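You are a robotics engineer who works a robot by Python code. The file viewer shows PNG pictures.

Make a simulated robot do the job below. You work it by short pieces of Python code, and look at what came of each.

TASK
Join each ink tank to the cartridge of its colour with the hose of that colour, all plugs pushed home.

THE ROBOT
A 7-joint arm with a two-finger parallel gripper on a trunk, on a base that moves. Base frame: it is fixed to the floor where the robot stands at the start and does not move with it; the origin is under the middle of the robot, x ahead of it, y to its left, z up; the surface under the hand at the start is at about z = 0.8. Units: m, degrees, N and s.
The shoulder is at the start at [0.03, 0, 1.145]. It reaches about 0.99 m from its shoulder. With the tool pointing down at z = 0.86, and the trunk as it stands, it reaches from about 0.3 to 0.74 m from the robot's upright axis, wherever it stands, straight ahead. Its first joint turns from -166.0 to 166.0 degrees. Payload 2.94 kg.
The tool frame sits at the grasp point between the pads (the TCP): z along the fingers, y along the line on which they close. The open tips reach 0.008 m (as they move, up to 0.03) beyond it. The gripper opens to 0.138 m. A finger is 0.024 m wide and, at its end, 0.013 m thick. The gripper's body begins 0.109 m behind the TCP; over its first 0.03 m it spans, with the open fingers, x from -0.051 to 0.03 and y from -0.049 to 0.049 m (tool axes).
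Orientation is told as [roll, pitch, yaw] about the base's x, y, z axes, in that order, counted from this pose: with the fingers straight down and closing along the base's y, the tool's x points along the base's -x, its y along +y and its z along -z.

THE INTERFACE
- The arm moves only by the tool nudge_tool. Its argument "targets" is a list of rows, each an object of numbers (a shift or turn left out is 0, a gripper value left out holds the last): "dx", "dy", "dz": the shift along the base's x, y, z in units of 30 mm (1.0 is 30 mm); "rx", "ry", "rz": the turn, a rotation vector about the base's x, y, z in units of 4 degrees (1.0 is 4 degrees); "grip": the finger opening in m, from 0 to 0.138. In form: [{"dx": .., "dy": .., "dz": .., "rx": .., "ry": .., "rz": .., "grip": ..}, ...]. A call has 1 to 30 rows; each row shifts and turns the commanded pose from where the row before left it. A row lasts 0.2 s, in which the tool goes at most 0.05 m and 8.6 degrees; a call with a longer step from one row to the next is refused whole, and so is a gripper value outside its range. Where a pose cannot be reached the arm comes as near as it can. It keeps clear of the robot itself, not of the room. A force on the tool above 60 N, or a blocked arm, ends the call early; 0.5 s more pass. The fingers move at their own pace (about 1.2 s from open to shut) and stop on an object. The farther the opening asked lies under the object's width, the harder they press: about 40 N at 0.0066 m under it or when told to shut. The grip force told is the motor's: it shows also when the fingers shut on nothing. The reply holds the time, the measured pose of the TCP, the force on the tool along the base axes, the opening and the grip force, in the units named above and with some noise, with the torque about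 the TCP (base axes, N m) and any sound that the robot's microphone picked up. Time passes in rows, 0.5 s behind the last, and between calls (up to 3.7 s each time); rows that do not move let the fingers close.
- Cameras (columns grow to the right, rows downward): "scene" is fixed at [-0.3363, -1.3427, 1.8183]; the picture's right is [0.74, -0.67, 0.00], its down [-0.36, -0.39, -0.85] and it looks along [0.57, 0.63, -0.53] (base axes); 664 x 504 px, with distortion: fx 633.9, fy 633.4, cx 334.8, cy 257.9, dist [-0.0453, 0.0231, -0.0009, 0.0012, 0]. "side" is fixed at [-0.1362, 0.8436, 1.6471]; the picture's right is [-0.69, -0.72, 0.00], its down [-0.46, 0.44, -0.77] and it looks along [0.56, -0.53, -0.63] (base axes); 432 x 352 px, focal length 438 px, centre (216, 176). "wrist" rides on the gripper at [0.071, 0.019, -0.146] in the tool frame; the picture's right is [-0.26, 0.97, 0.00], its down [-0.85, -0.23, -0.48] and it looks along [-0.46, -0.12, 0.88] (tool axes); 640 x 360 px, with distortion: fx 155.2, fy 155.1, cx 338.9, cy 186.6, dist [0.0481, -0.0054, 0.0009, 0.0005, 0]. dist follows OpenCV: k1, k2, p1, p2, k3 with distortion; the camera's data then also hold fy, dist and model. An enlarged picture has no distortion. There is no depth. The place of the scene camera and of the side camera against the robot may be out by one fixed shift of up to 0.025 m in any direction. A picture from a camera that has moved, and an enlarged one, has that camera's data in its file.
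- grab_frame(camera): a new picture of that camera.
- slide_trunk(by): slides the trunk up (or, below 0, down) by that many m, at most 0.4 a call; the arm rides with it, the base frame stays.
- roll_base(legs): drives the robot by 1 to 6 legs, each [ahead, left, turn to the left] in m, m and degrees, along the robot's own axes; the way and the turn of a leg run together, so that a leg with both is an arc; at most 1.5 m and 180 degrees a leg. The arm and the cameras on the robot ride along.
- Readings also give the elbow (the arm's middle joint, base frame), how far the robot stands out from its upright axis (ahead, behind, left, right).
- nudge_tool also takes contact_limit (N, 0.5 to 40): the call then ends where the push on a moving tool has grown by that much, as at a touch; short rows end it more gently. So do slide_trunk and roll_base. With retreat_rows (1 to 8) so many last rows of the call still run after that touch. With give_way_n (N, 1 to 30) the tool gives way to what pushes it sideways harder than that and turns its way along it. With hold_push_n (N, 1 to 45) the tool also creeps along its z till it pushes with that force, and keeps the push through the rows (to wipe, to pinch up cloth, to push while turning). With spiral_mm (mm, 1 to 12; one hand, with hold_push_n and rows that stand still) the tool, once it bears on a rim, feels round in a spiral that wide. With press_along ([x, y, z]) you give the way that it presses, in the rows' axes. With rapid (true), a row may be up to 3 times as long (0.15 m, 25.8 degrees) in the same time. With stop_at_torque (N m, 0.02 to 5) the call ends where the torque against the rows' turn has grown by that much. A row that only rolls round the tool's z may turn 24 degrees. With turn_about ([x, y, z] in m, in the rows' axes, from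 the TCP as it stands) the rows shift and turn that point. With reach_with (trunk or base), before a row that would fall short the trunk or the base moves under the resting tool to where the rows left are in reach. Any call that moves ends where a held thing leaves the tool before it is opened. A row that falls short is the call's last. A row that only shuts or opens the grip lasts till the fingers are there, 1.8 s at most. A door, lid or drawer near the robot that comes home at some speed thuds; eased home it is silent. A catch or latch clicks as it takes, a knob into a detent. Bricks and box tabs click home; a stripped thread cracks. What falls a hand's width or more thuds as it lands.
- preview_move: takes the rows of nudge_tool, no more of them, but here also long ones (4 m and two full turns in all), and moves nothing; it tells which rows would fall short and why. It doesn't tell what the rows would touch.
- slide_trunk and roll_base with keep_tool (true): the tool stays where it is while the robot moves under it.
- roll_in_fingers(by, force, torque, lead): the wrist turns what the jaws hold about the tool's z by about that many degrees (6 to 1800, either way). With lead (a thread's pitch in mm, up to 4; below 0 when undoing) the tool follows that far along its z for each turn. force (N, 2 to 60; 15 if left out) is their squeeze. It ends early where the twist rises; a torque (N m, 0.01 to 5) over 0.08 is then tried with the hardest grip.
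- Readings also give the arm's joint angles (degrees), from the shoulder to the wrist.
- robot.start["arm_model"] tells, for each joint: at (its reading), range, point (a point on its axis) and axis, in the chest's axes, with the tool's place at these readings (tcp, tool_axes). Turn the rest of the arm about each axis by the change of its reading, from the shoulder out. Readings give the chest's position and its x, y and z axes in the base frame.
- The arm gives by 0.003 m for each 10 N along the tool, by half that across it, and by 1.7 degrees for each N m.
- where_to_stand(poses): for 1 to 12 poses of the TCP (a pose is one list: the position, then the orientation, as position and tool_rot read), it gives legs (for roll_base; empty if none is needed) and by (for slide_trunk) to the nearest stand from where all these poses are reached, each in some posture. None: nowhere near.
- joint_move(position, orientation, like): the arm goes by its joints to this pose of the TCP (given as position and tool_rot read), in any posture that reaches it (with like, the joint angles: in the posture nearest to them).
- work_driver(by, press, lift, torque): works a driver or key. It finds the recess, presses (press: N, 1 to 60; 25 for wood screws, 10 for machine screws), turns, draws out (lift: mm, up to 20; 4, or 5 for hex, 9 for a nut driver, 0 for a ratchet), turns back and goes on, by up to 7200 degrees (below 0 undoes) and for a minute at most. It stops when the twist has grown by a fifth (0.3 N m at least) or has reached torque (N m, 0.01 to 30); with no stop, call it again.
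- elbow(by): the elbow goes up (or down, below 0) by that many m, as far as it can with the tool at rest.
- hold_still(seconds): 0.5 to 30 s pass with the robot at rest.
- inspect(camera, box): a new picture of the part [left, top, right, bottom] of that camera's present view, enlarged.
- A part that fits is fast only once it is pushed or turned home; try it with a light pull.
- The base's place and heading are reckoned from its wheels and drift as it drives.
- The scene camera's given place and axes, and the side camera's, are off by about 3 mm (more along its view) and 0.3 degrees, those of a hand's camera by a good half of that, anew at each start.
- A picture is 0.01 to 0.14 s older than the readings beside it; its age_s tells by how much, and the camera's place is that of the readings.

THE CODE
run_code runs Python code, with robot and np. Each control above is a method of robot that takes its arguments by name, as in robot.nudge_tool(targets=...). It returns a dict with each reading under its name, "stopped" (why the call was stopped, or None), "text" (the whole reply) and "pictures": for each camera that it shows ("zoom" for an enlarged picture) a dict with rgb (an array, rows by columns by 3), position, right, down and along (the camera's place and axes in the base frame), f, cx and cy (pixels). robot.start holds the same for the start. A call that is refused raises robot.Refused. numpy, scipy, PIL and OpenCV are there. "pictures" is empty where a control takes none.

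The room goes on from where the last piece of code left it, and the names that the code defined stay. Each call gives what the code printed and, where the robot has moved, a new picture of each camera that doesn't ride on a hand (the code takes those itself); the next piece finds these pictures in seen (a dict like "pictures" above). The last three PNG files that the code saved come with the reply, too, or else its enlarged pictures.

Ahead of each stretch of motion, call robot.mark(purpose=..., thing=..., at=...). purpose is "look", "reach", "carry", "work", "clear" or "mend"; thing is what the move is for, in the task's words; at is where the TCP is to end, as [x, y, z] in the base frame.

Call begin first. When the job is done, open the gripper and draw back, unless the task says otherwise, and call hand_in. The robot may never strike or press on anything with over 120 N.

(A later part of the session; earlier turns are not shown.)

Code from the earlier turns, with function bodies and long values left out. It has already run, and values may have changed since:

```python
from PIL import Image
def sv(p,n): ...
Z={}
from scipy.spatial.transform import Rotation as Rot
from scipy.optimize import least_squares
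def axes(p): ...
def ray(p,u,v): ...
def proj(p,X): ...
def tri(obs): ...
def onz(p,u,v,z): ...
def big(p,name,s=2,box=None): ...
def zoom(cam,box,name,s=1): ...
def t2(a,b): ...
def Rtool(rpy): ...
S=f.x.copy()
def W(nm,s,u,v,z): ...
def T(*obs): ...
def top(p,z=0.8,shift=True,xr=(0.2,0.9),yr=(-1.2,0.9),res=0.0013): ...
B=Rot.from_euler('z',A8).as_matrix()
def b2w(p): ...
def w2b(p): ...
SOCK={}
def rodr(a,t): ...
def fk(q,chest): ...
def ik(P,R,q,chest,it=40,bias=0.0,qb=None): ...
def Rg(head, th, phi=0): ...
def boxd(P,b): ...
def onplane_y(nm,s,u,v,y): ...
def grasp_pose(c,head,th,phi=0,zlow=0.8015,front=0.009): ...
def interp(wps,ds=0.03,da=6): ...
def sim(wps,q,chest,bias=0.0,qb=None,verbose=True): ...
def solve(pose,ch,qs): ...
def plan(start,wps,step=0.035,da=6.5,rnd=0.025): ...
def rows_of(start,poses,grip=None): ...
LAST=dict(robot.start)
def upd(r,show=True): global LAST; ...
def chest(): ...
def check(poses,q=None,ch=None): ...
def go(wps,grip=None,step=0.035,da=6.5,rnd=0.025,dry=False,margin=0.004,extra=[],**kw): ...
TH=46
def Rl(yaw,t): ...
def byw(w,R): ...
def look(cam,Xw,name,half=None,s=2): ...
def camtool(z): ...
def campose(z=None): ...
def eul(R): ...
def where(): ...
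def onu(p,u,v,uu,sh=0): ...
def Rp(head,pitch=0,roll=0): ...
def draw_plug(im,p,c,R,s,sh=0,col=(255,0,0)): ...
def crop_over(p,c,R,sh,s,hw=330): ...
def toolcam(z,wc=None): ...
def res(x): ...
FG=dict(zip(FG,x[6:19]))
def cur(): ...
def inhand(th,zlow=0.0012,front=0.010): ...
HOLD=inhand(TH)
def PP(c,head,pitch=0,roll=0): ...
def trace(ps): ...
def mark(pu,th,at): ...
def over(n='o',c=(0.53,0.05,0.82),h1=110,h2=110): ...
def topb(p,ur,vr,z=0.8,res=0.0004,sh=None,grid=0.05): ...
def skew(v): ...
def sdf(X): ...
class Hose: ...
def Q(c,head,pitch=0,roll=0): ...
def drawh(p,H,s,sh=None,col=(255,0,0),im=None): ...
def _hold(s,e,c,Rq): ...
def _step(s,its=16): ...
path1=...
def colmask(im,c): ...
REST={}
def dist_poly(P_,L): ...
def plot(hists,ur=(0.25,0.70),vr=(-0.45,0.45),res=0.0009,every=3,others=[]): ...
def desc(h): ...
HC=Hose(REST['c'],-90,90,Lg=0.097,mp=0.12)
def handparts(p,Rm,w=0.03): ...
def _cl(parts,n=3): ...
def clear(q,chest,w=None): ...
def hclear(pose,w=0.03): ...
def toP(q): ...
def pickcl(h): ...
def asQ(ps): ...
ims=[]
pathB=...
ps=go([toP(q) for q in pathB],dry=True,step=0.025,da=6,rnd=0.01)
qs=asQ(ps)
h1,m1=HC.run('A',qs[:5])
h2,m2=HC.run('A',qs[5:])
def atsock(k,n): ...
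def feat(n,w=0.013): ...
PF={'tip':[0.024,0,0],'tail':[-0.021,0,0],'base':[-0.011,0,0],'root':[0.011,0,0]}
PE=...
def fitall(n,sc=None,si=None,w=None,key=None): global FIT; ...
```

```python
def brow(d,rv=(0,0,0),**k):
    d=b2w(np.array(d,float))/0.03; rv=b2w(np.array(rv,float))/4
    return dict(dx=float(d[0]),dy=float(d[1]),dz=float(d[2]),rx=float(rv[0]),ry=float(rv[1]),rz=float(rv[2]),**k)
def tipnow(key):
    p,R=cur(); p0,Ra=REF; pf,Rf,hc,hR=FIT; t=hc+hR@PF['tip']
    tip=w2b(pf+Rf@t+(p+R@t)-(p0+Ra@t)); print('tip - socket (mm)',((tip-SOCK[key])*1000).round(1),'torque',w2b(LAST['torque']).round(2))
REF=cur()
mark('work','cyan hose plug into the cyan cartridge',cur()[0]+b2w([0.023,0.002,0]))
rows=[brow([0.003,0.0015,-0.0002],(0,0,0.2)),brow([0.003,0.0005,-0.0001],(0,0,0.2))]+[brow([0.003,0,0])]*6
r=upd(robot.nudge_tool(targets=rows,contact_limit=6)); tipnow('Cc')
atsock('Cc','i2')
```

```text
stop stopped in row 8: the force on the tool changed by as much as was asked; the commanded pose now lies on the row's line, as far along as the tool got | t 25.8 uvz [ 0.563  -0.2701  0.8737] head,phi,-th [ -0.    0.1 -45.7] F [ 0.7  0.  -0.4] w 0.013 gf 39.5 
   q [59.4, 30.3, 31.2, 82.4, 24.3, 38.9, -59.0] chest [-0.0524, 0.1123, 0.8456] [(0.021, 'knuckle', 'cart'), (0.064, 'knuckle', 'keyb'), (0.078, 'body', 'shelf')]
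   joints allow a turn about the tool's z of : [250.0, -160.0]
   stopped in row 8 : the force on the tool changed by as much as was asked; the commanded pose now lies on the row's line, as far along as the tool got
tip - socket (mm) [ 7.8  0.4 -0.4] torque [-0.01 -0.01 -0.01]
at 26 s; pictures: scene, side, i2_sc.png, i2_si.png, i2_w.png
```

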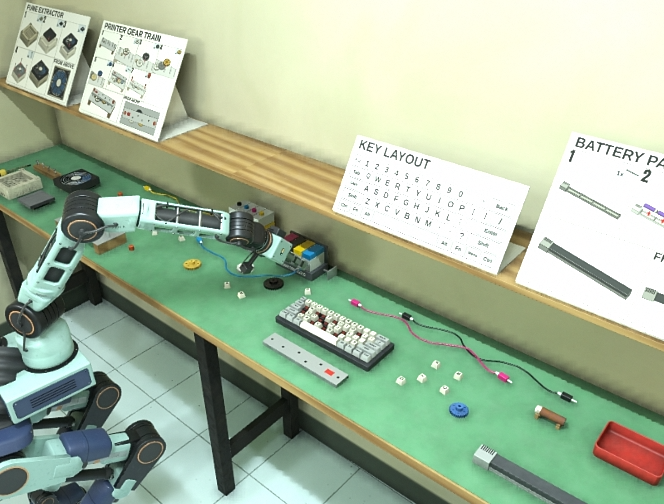

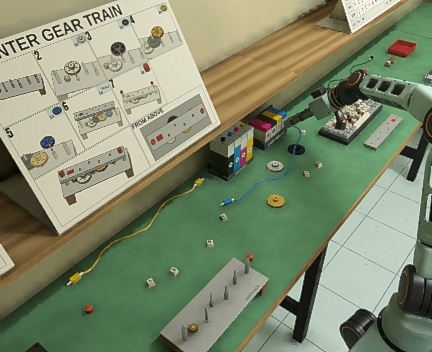

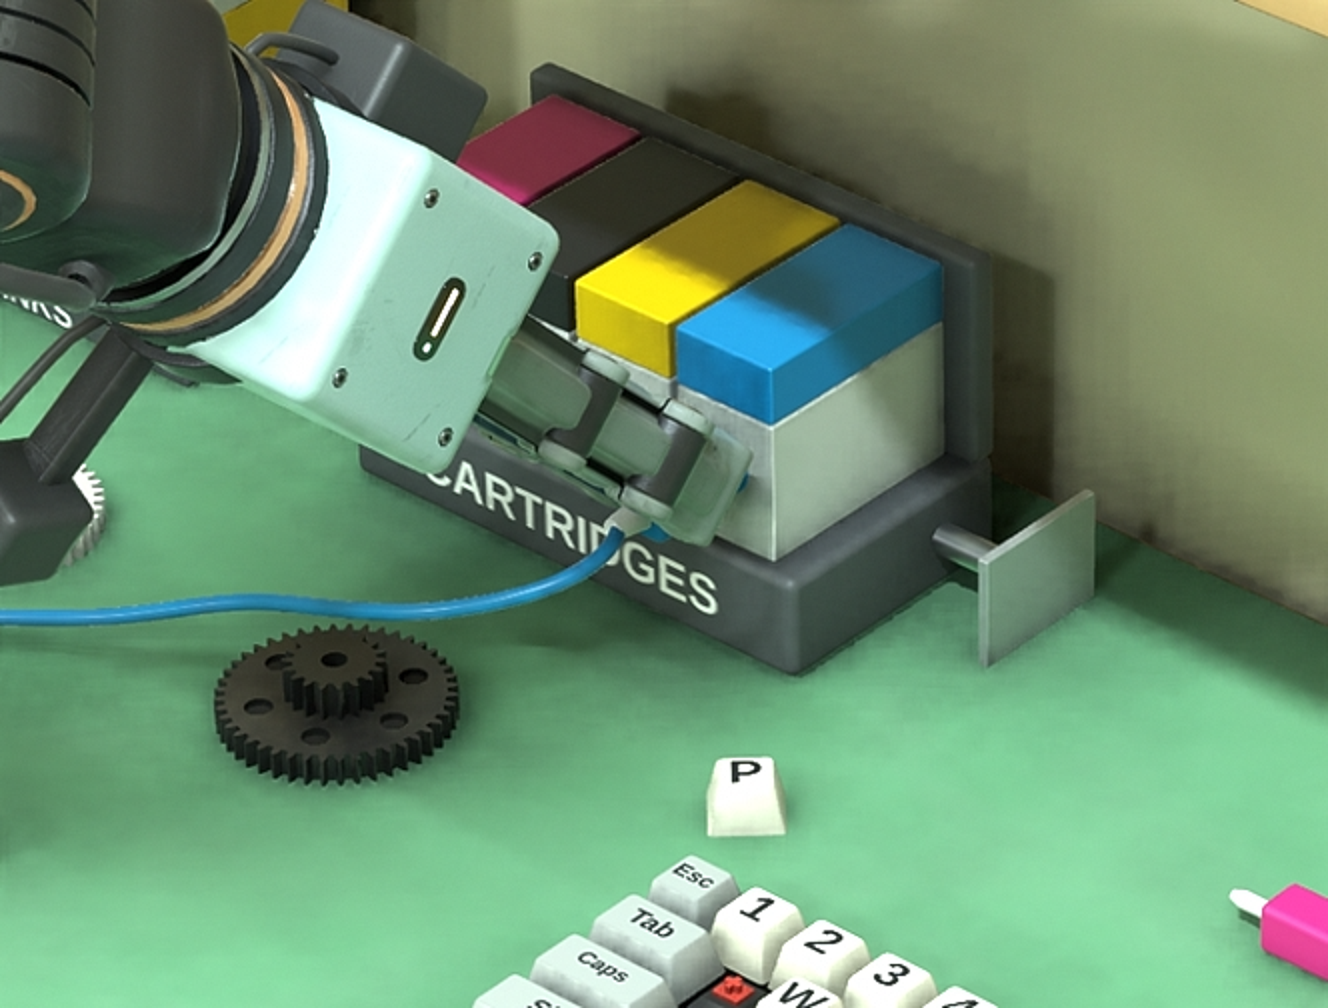

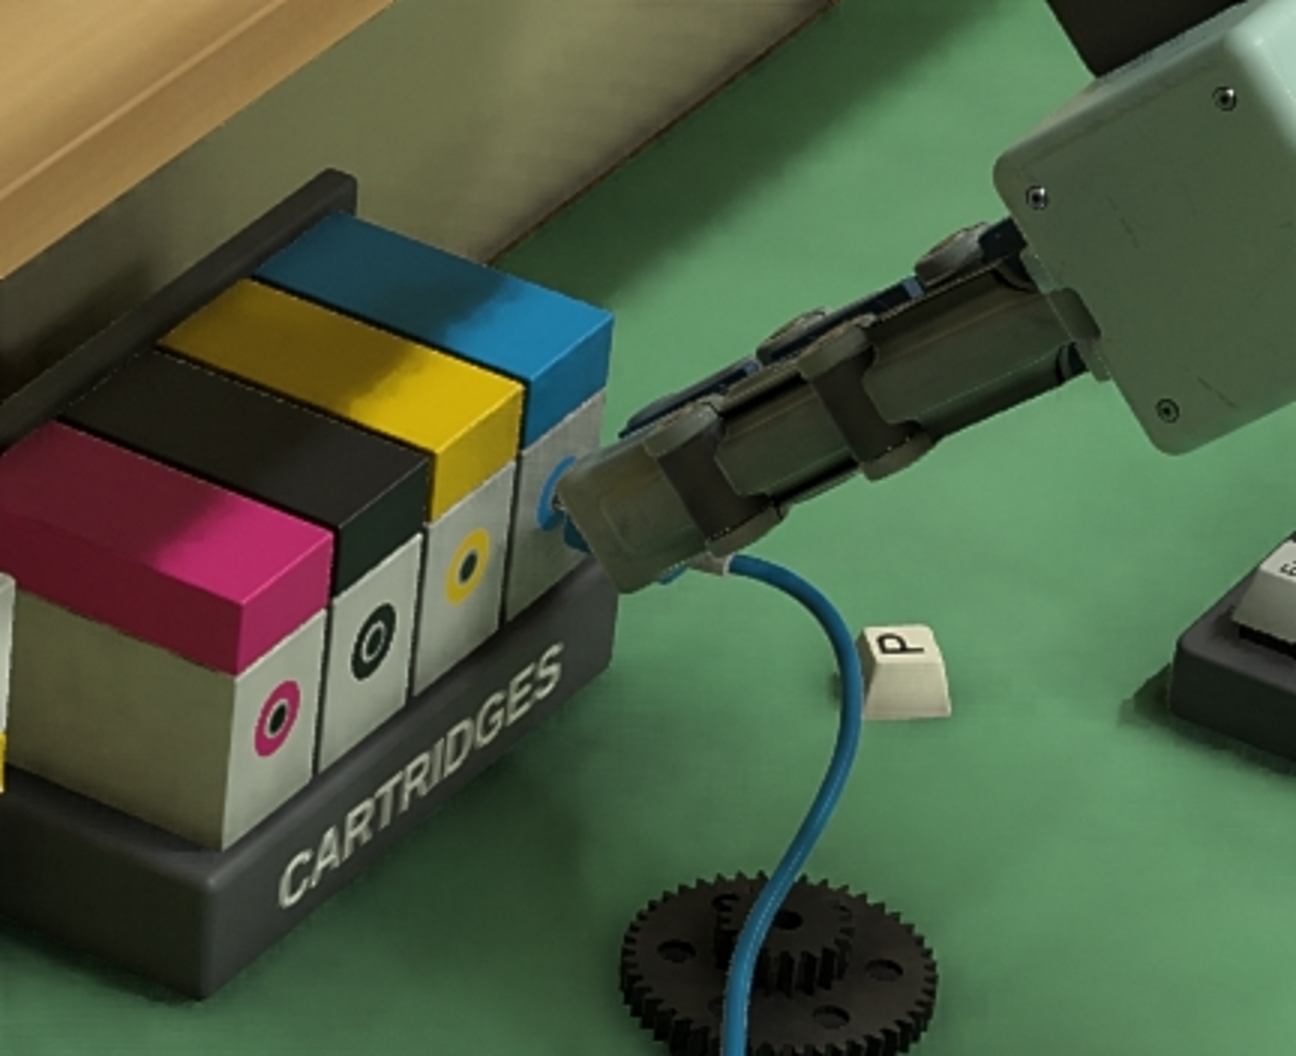

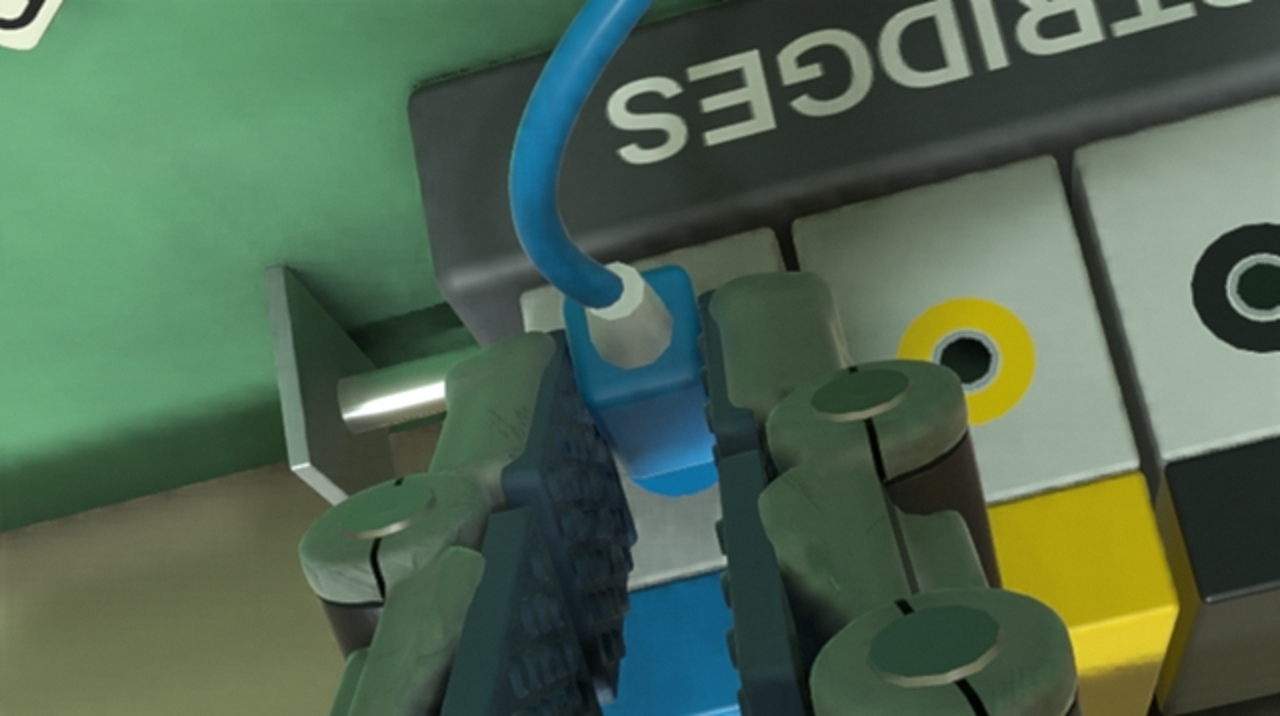

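```python
rows=[brow([0.0018,0,-0.00022])]*5+[brow([0,0,0])]*2
r=upd(robot.nudge_tool(targets=rows,contact_limit=32)); tipnow('Cc'); print(r['text'])
atsock('Cc','i2')
```

```text
stop None | t 27.3 uvz [ 0.5678 -0.271   0.8727] head,phi,-th [  0.5  -0.1 -45.5] F [-9.5  0.5  2.2] w 0.013 gf 40.0 
   q [58.3, 31.2, 30.7, 80.8, 23.4, 39.7, -58.4] chest [-0.0531, 0.1123, 0.8456] [(0.016, 'knuckle', 'cart'), (0.067, 'knuckle', 'keyb'), (0.076, 'neck', 'shelf')]
   mean force : [-8.32, -0.25, 2.21]
   joints allow a turn about the tool's z of : [250.0, -160.0]
   heard : snap
tip - socket (mm) [12.8  0.5 -1.2] torque [-0.02  0.08  0.01]
t: 27.3
position: [0.6, -0.1893, 0.8727]
tool_rot: [-0.1, -45.5, 8.6]
force: [-9.5, -0.8, 2.2]
mean force: [-8.32, -0.25, 2.21]
torque: [-0.03, 0.08, 0.01]
width: 0.013
grip_force: 40.0
joint angles: [58.3, 31.2, 30.7, 80.8, 23.4, 39.7, -58.4]
elbow: [0.1047, -0.0592, 1.1399]
joints allow a turn about the tool's z of: [250.0, -160.0]
trunk travel left (down, up): [-0.066, 0.388]
robot x, y, heading: [-0.0507, 0.1112, 0.1]
stands out: [0.682, 0.283, 0.283, 0.386]
chest position: [-0.0531, 0.1123, 0.8456]
chest axes: [[1.0, 0.0016, 0.0011], [-0.0016, 1.0, -0.0001], [-0.0011, 0.0001, 1.0]]
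heard: snap
at 27 s; pictures: scene, side, i2_sc.png, i2_si.png, i2_w.png
```

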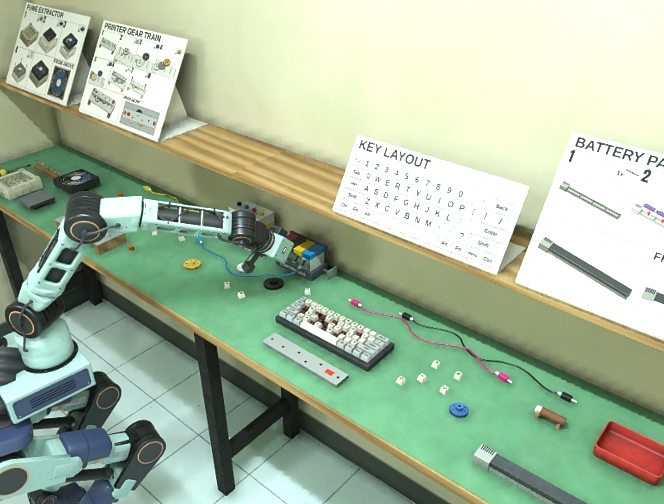

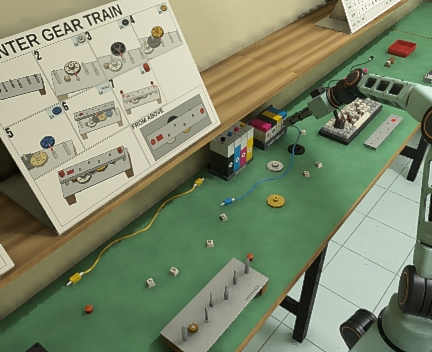

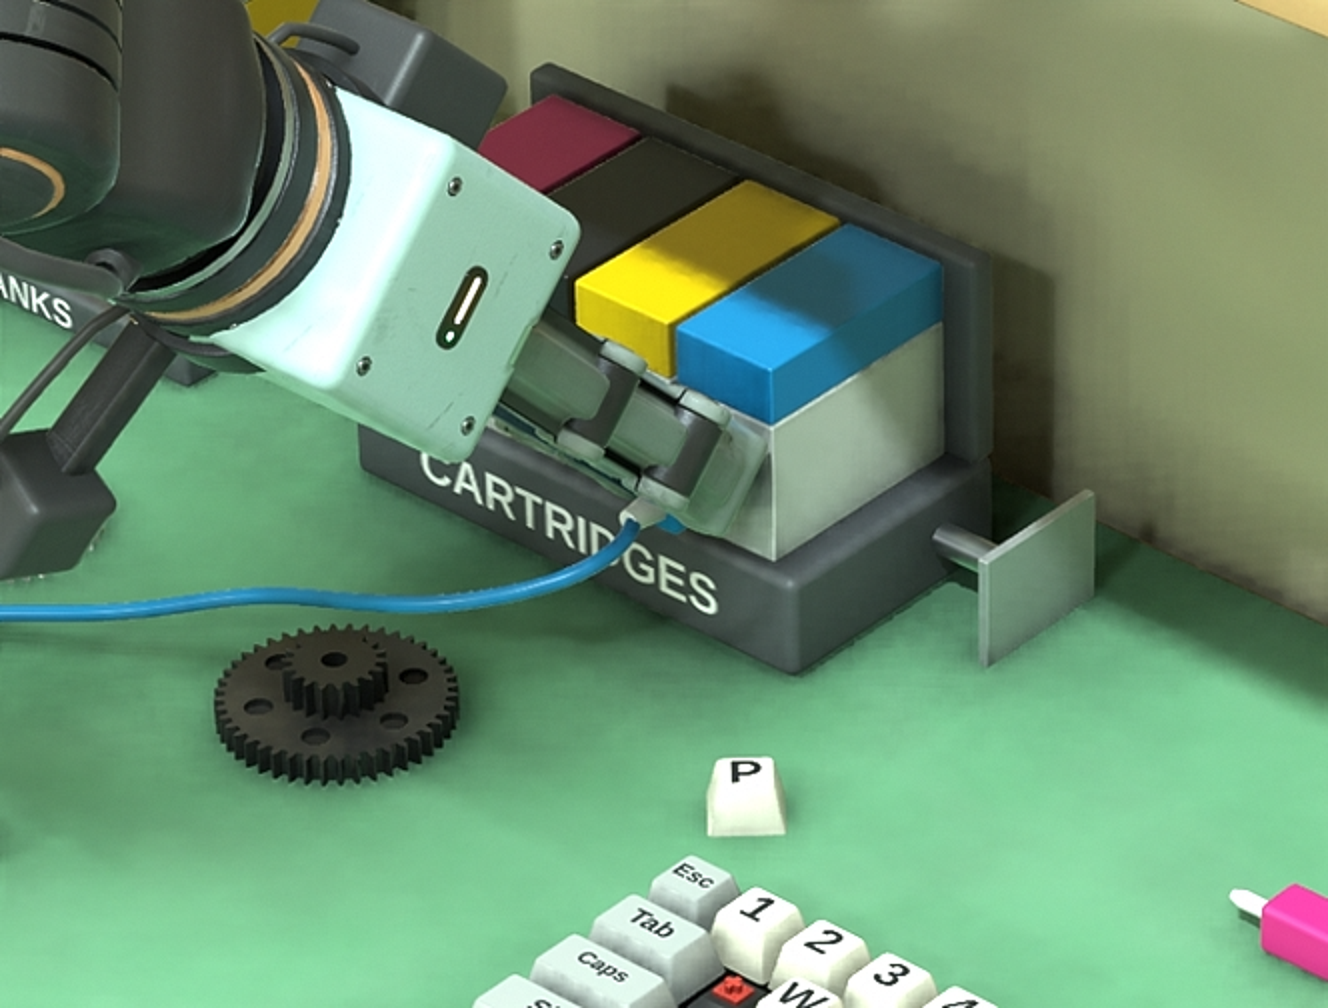

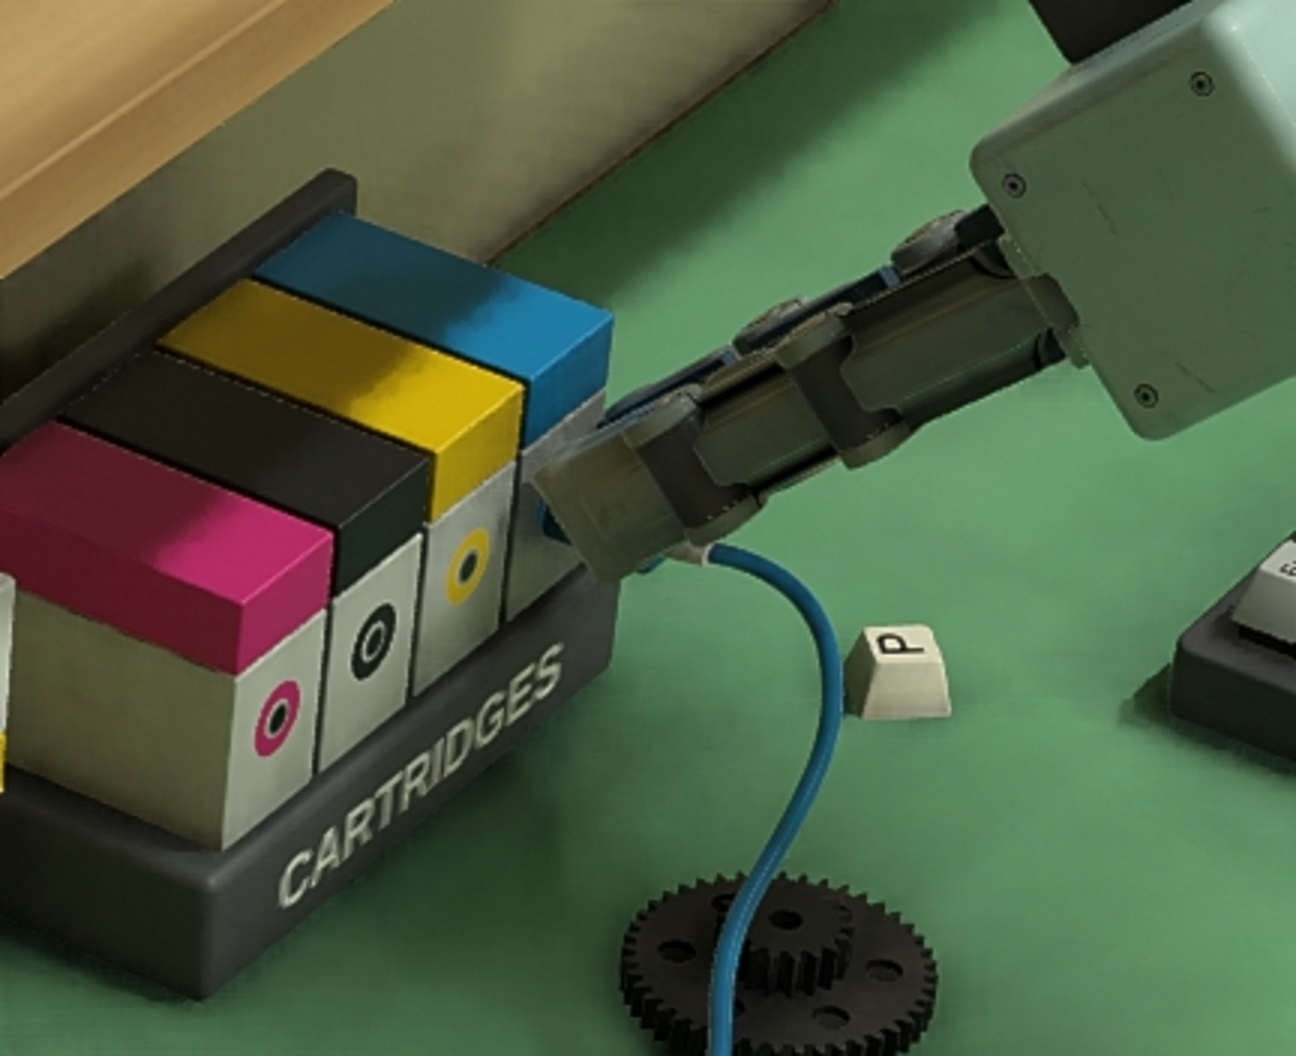

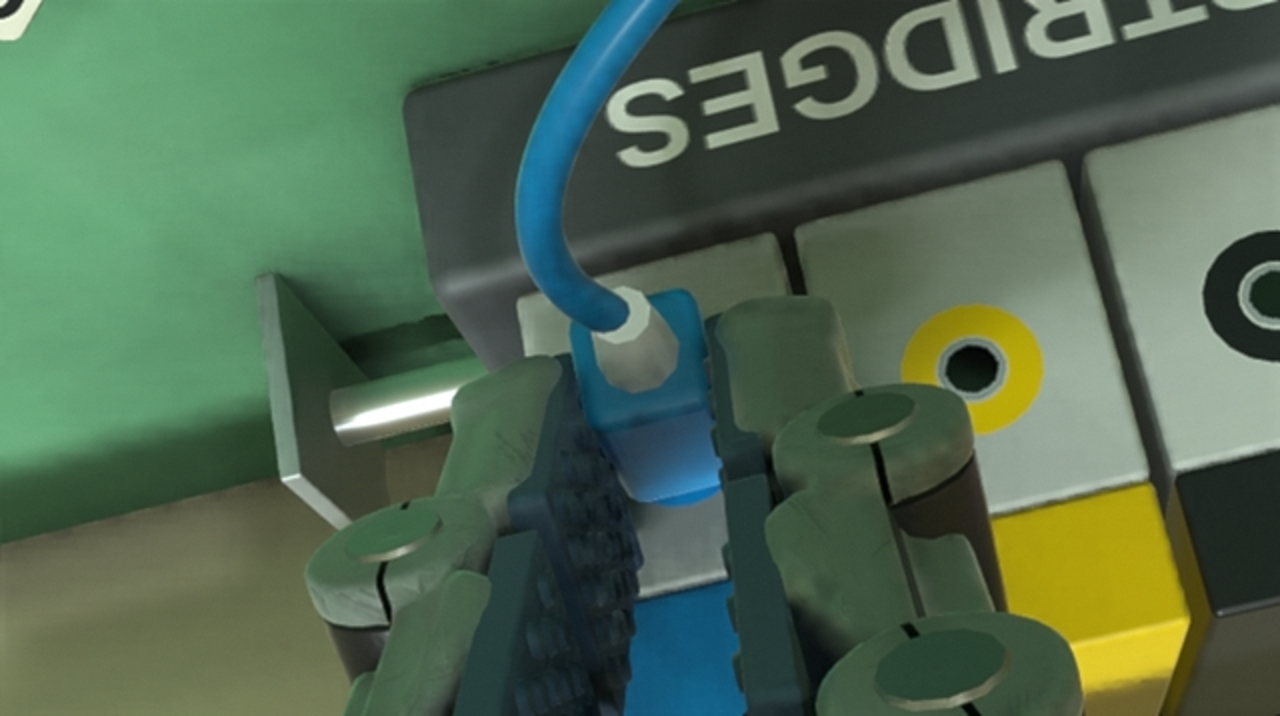

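```python
r=upd(robot.nudge_tool(targets=[brow([-0.002,0,0.0005])]+[brow([0,0,0])]*2)); tipnow('Cc')
F=w2b(r['mean force'])[0]
if F<1.5:
    d=min((3-F)*0.0003,0.003); print('more',d)
    r=upd(robot.nudge_tool(targets=[brow([-d,0,0.0003])]+[brow([0,0,0])]*2)); tipnow('Cc')
```

```text
stop None | t 28.0 uvz [ 0.5678 -0.271   0.8727] head,phi,-th [  0.5  -0.1 -45.5] F [-5.3 -0.7  2.2] w 0.013 gf 39.6 
   q [58.5, 31.1, 30.8, 80.9, 23.5, 39.6, -58.6] chest [-0.0528, 0.1123, 0.8456] [(0.016, 'knuckle', 'cart'), (0.066, 'knuckle', 'keyb'), (0.076, 'body', 'shelf')]
   mean force : [-4.99, -0.76, 1.54]
   joints allow a turn about the tool's z of : [250.0, -160.0]
tip - socket (mm) [12.6  0.1 -0.8] torque [0.02 0.04 0.01]
more 0.0024141627659250253
stop None | t 28.7 uvz [ 0.5677 -0.2708  0.8726] head,phi,-th [  0.3  -0.1 -45.8] F [ 1.1 -1.7 -0.2] w 0.013 gf 39.6 
   q [58.8, 30.9, 31.1, 81.4, 23.9, 39.1, -58.8] chest [-0.0523, 0.1122, 0.8456] [(0.016, 'knuckle', 'cart'), (0.067, 'knuckle', 'keyb'), (0.076, 'neck', 'shelf')]
   mean force : [1.78, -1.85, -0.35]
   joints allow a turn about the tool's z of : [250.0, -160.0]
tip - socket (mm) [12.9 -0.  -0.6] torque [-0.05 -0.01 -0.05]
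at 29 s; pictures: scene, side
```

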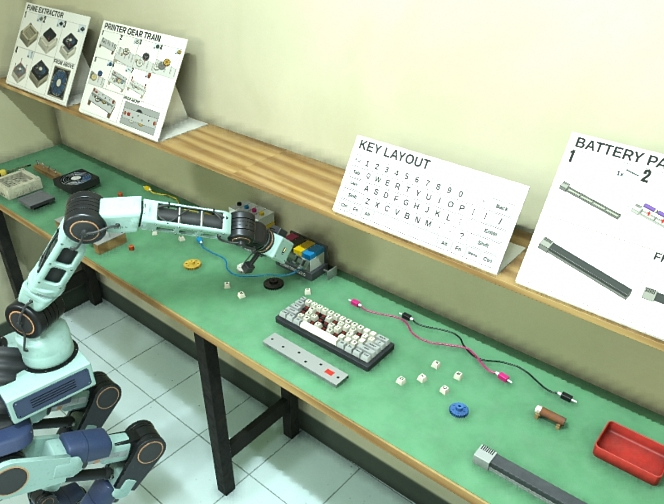

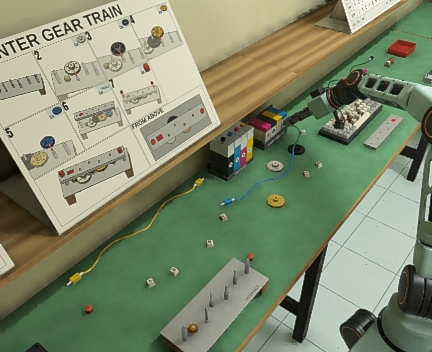

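```python
def render_mask(p,c,R,sh,shape):
    l,w,r=0.011,0.0065,0.0015; pts=[]
    for x in(-1,1):
        for y in(-1,1):
            for z in(-1,1):
                for d in ([1,0,0],[0,1,0],[0,0,1],[.707,.707,0],[.707,0,.707],[0,.707,.707],[.577,.577,.577]): pts.append((np.array([l-r,w-r,w-r])+r*np.array(d))*[x,y,z])
    return proj(p,c+np.array(pts)@R.T+sh)
def lying(obs,c0,h0,name='fit'):
    # obs: list of (picture name, scale, {'tip':uv,'tail':uv}) from fixed cameras
    def res(x):
        c=b2w(x[:3]); R=Rp(x[3]*100,x[4]*100); o=[]
        for n,s,D in obs:
            for k,uv in D.items(): o+=list(proj(Z[n],c+R@PF[k]+S)-np.array(uv)/s)
        return np.r_[o,(x[2]-0.8067)/0.0015,x[4]*100/3]
    f=least_squares(res,np.r_[c0,0.8065,h0/100,0],x_scale=0.001); x=f.x; print('plug',x[:3],'head %.1f pitch %.1f'%(x[3]*100,x[4]*100),np.round(f.fun,1))
    Image.fromarray(np.hstack([crop_over(Z[n],b2w(x[:3]),Rp(x[3]*100,x[4]*100),S,6,330) for n,s,D in obs])).save(name+'.png'); return x[:3],x[3]*100
look('side',b2w([0.536,0.121,0.81]),'p_si',s=3); look('scene',b2w([0.536,0.121,0.81]),'p_sc');
```

```text
at 29 s; pictures: p_si.png, p_sc.png
```

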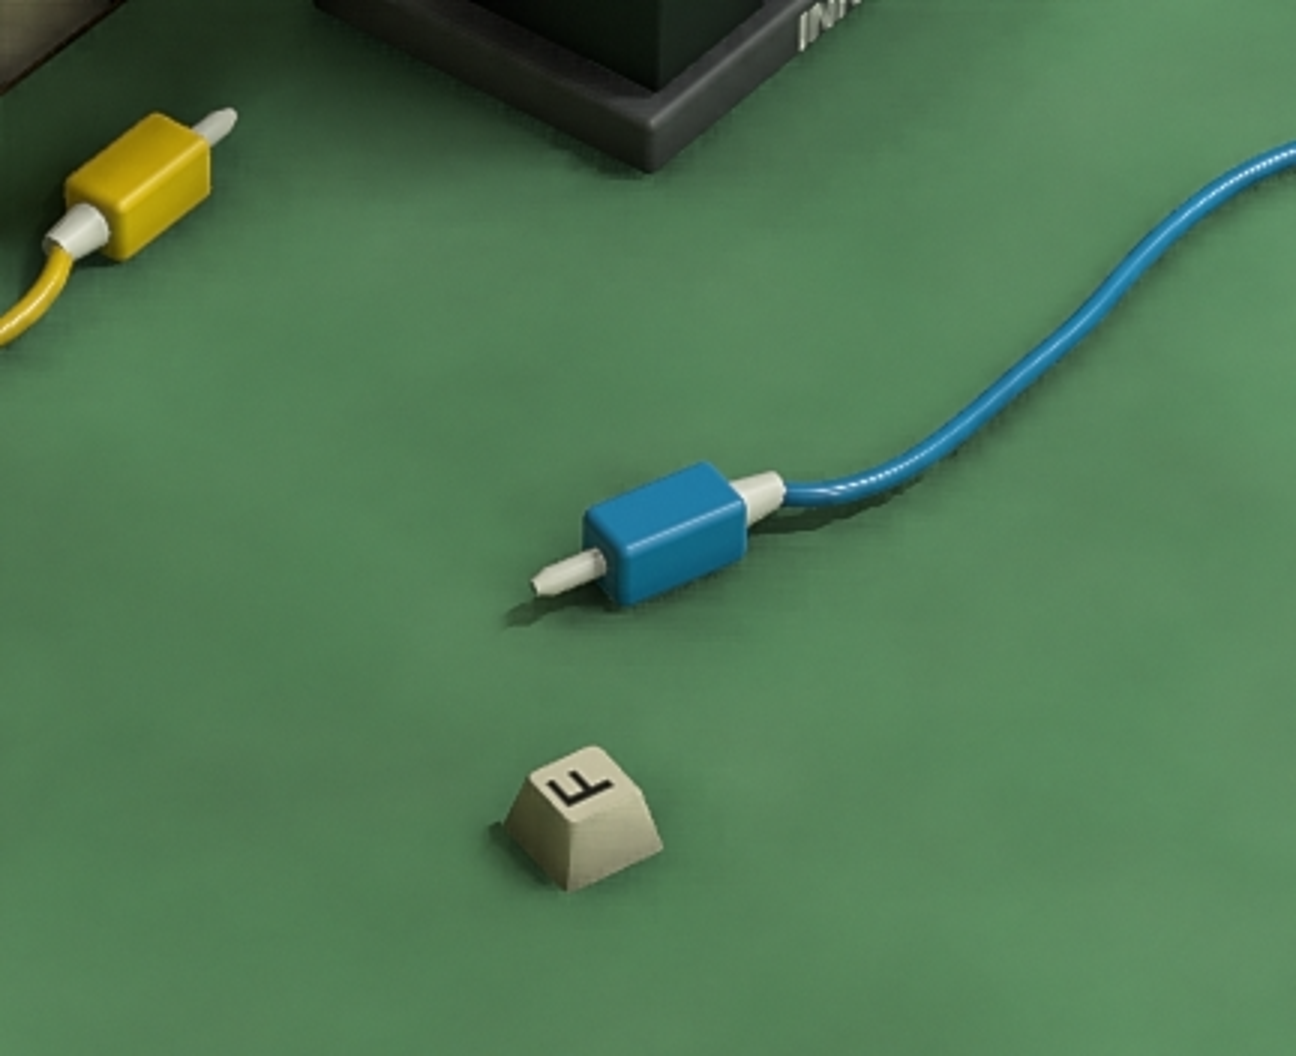

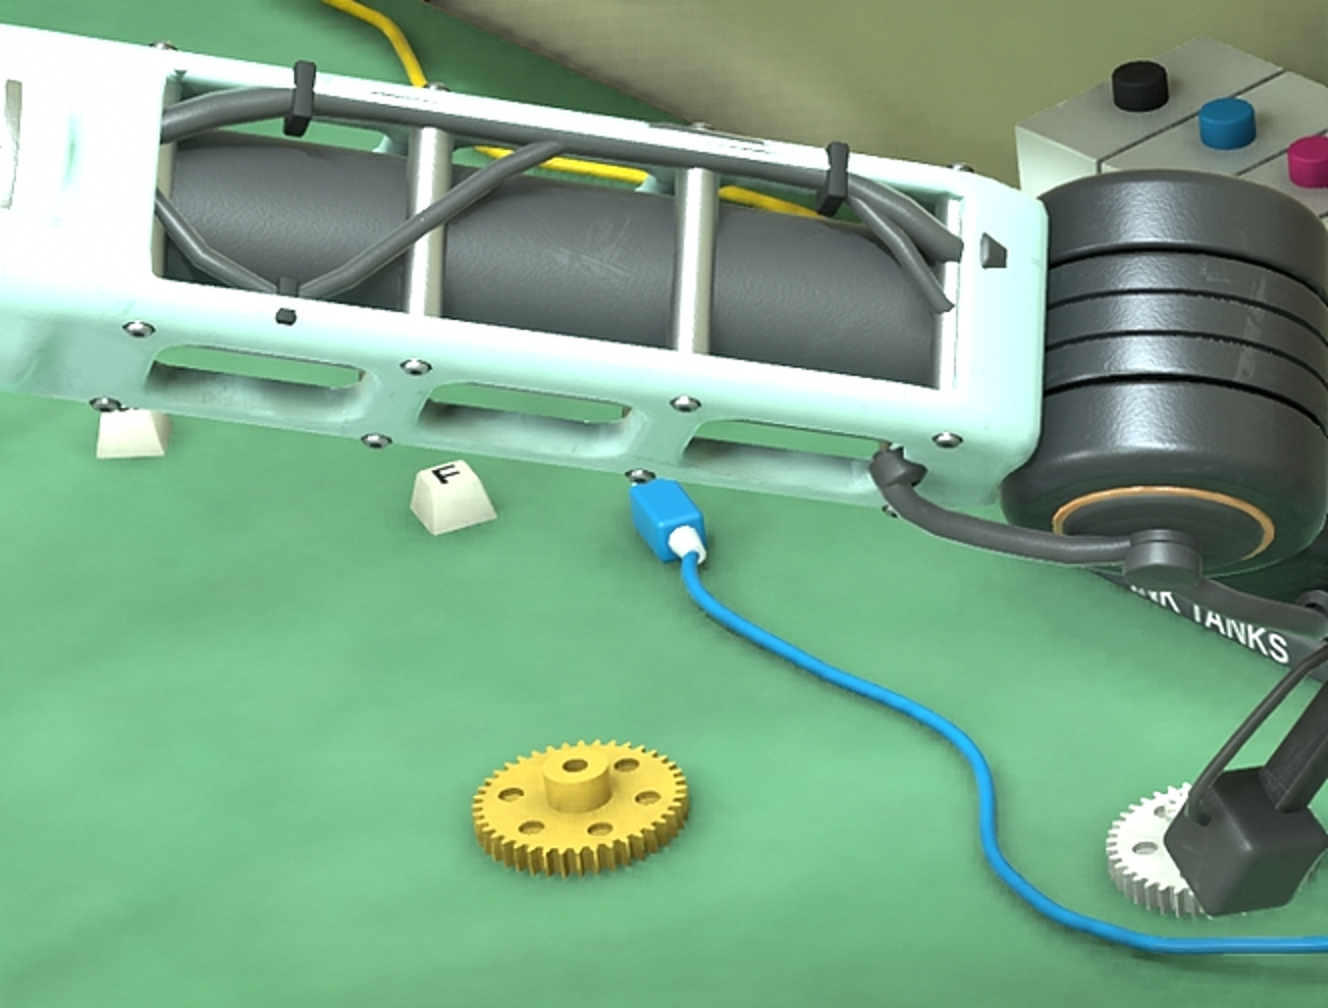

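```python
c,hd=lying([('p_si',3,{'tip':(534,587),'tail':(778,486)}),('p_sc',2,{'tail':(693,553)})],(0.536,0.121),71)
OFF=np.array([0,-0.0007,0.0003])
def gp(c,hd,th=None,phi=0,front=0.0085): 
    c=np.array(c)-OFF; return grasp_pose(c[:2],hd,th or TH,phi,zlow=c[2]-0.0065+0.001,front=front)
def up(g,dz): return (g[0]+[0,0,dz],g[1])
def leave(wps,w1=0.021,w2=0.034,step=0.035,da=6.5,margin=0.008,dry=False):
    p,R=cur(); st=(p,R); out=(p+b2w([-0.016,0,0.026]),R)
    ps=[(p,R),(p+b2w([-0.001,0,0]),R),(p+b2w([-0.003,0,0.003]),R),(p+b2w([-0.008,0,0.012]),R)]
    ps+=plan(ps[-1],[out]+wps,step,da,0.015); rows=rows_of(st,ps)
    for i,rw in enumerate(rows): rw['grip']=w1 if i<6 else w2
    rows[0]={'grip':w1}
    cl=check(ps); print(robot.preview_move(targets=rows)['text'])
    if dry: return ps
    assert cl>margin
    return upd(robot.nudge_tool(targets=rows))
g2=gp(c,hd)
mark('clear','cyan hose plug in the cartridge',cur()[0]+b2w([-0.016,0,0.026]))
ps=leave([(b2w([0.51,-0.15,0.92]),Rg(22,TH)),(b2w([0.515,0.05,0.885]),Rg(60,TH)),up(g2,0.019)],dry=True); trace(ps)
```

```text
plug [0.5348 0.1189 0.8069] head 69.1 pitch -0.1 [-0.   0.   0.2  0.3  0.3 -0.3  0.1 -0. ]
model: n 18 q end [ 52  32  52  93  23  62 -94] err 0.0000 [(0.016, ('knuckle', 'cart')), (0.028, ('fore', 'shelf')), (0.028, ('wrist', 'shelf')), (0.035, ('neck', 'shelf'))]
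every row is in reach
[ 0.587 -0.271  0.849] wr [ 0.372 -0.272  1.063] [ 59  31  31  81  24  39 -59] [(0.016, 'knuckle', 'cart'), (0.068, 'knuckle', 'keyb')]
[ 0.586 -0.271  0.849] wr [ 0.371 -0.272  1.063] [ 59  31  31  82  24  39 -59] [(0.017, 'knuckle', 'cart'), (0.067, 'knuckle', 'keyb')]
[ 0.584 -0.271  0.852] wr [ 0.369 -0.272  1.066] [ 59  30  31  82  24  39 -59] [(0.019, 'knuckle', 'cart'), (0.068, 'knuckle', 'keyb')]
[ 0.579 -0.271  0.861] wr [ 0.364 -0.272  1.075] [ 60  30  31  82  24  40 -59] [(0.025, 'knuckle', 'cart'), (0.067, 'body', 'shelf')]
[ 0.573 -0.267  0.869] wr [ 0.358 -0.271  1.083] [ 61  28  32  82  25  42 -59] [(0.034, 'knuckle', 'cart'), (0.06, 'body', 'shelf')]
[ 0.563 -0.247  0.878] wr [ 0.349 -0.263  1.092] [ 63  26  34  84  26  44 -63] [(0.045, 'knuckle', 'cart'), (0.055, 'body', 'shelf')]
[ 0.553 -0.215  0.884] wr [ 0.34  -0.251  1.098] [ 66  24  37  87  29  47 -68] [(0.055, 'body', 'shelf'), (0.056, 'knuckle', 'cart')]
[ 0.542 -0.181  0.889] wr [ 0.334 -0.239  1.103] [ 68  22  40  89  31  50 -72] [(0.055, 'body', 'shelf'), (0.066, 'knuckle', 'cart')]
[ 0.532 -0.148  0.893] wr [ 0.331 -0.226  1.107] [ 70  21  42  91  33  53 -77] [(0.055, 'body', 'shelf'), (0.074, 'knuckle', 'cart')]
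[ 0.529 -0.114  0.891] wr [ 0.336 -0.212  1.104] [ 70  20  44  93  33  56 -80] [(0.053, 'body', 'shelf'), (0.074, 'knuckle', 'cart')]
[ 0.529 -0.08   0.885] wr [ 0.348 -0.198  1.099] [ 70  21  46  94  33  58 -83] [(0.051, 'body', 'shelf'), (0.067, 'knuckle', 'tanks')]
[ 0.528 -0.046  0.879] wr [ 0.361 -0.183  1.093] [ 68  22  48  94  32  59 -86] [(0.051, 'body', 'shelf'), (0.062, 'knuckle', 'tanks')]
[ 0.527 -0.012  0.874] wr [ 0.376 -0.166  1.087] [ 66  23  49  95  31  61 -88] [(0.053, 'body', 'shelf'), (0.059, 'knuckle', 'tanks')]
[0.527 0.022 0.868] wr [ 0.393 -0.147  1.082] [ 64  24  51  94  30  62 -90] [(0.056, 'fore', 'shelf'), (0.056, 'wrist', 'shelf')]
[0.526 0.056 0.862] wr [ 0.411 -0.127  1.075] [ 61  26  52  94  28  63 -91] [(0.041, 'fore', 'shelf'), (0.041, 'wrist', 'shelf')]
[0.529 0.085 0.848] wr [ 0.431 -0.107  1.061] [ 58  28  52  94  26  63 -92] [(0.03, 'fore', 'shelf'), (0.03, 'wrist', 'shelf')]
[0.532 0.107 0.833] wr [ 0.448 -0.092  1.046] [ 54  31  52  93  24  62 -93] [(0.028, 'fore', 'shelf'), (0.028, 'wrist', 'shelf')]
[0.534 0.118 0.825] wr [ 0.457 -0.084  1.039] [ 52  32  52  93  23  62 -94] [(0.03, 'fore', 'shelf'), (0.03, 'wrist', 'shelf')]
at 29 s; pictures: scene, side, fit.png
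```

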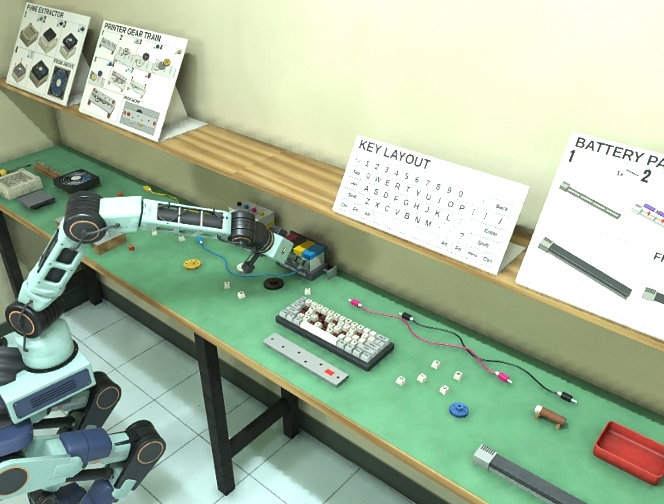

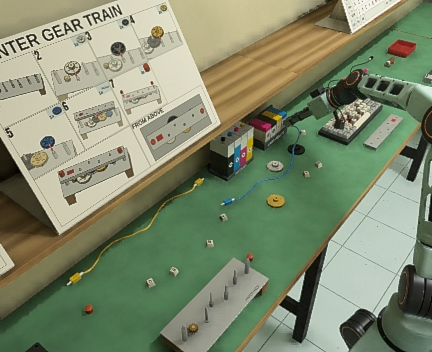

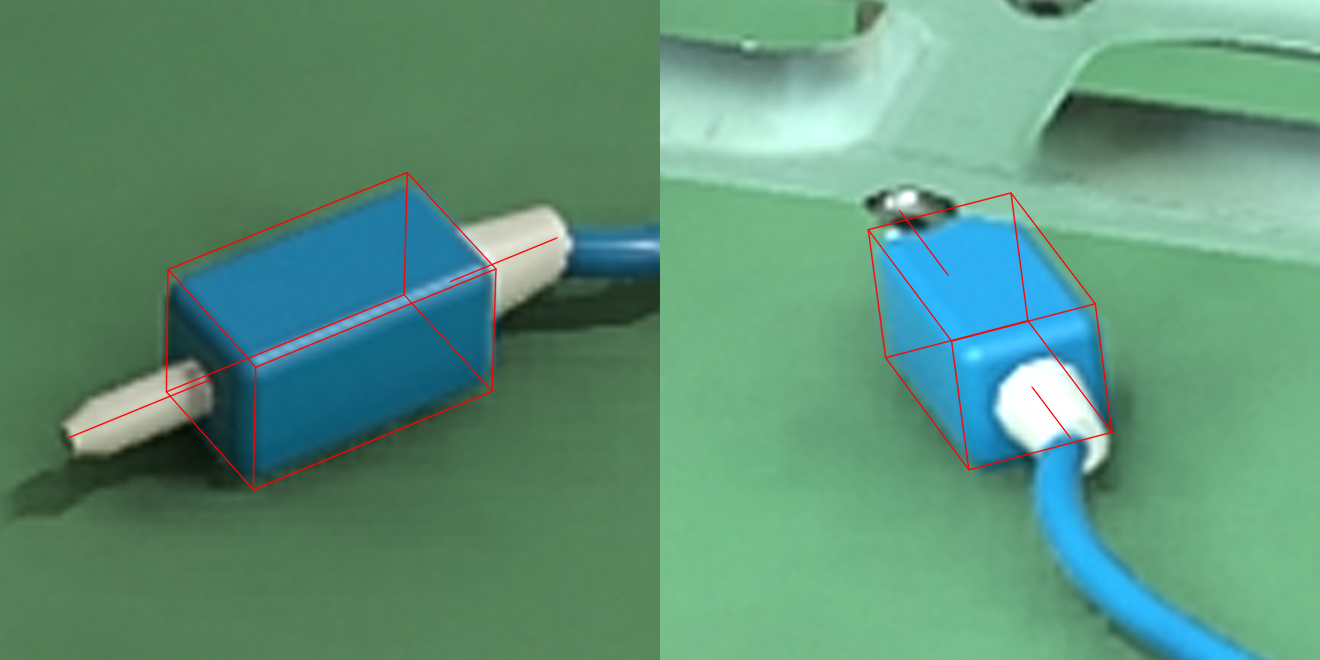

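```python
def release(thing,w1=0.021):
    p,R=cur(); mark('clear',thing,p+b2w([-0.014,0,0.024]))
    rows=[{'grip':w1},brow([-0.001,0,0.0005]),brow([-0.003,0,0.005]),brow([-0.005,0,0.009]),brow([-0.005,0,0.0095])]
    return upd(robot.nudge_tool(targets=rows))
release('cyan hose plug in the cyan cartridge')
atsock('Cc','d1')
mark('reach','cyan hose, second plug',g2[0])
r=go([(b2w([0.51,-0.15,0.92]),Rg(22,TH)),(b2w([0.515,0.05,0.885]),Rg(60,TH)),up(g2,0.019)],grip=0.032,margin=0.012)
look('wrist',b2w(c),'h_w'); p,R=cur()
a=crop_over(toolcam(Z['h_w']),(b2w(c-OFF)-p)@R,R.T@Rp(hd),0,3,220)
o=[a]+[crop_over(Z['d1_'+k],b2w(SOCK['Cc']-[0.011,0,0]),Rp(0),S,5,220) for k in ('sc','si')]; Image.fromarray(np.hstack(o)).save('fit.png')
```

```text
stop None | t 30.8 uvz [ 0.5536 -0.2705  0.899 ] head,phi,-th [  0.3  -0.1 -45.7] F [ 0.1 -0.   0.4] w 0.0209 gf 0.0 
   q [60.3, 28.1, 31.3, 81.4, 24.6, 42.1, -58.5] chest [-0.0525, 0.1123, 0.8456] [(0.037, 'knuckle', 'cart'), (0.056, 'body', 'shelf'), (0.068, 'neck', 'shelf')]
   joints allow a turn about the tool's z of : [250.0, -160.0]
model: n 13 q end [ 52  32  52  93  23  62 -94] err 0.0000 [(0.028, ('fore', 'shelf')), (0.028, ('wrist', 'shelf')), (0.035, ('neck', 'shelf')), (0.041, ('knuckle', 'cart'))]
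preview: every row is in reach
stop None | t 33.9 uvz [0.5266 0.0983 0.8487] head,phi,-th [ 69.3   0.1 -46.2] F [-0.3  0.5 -0.3] w 0.0318 gf 0.0 
   q [51.8, 32.0, 50.8, 92.7, 24.5, 62.5, -94.8] chest [-0.0526, 0.1123, 0.8456] [(0.033, 'fore', 'shelf'), (0.033, 'wrist', 'shelf'), (0.04, 'neck', 'shelf')]
   joints allow a turn about the tool's z of : [280.0, -140.0]
at 34 s; pictures: scene, side, d1_w.png, h_w.png, fit.png
```

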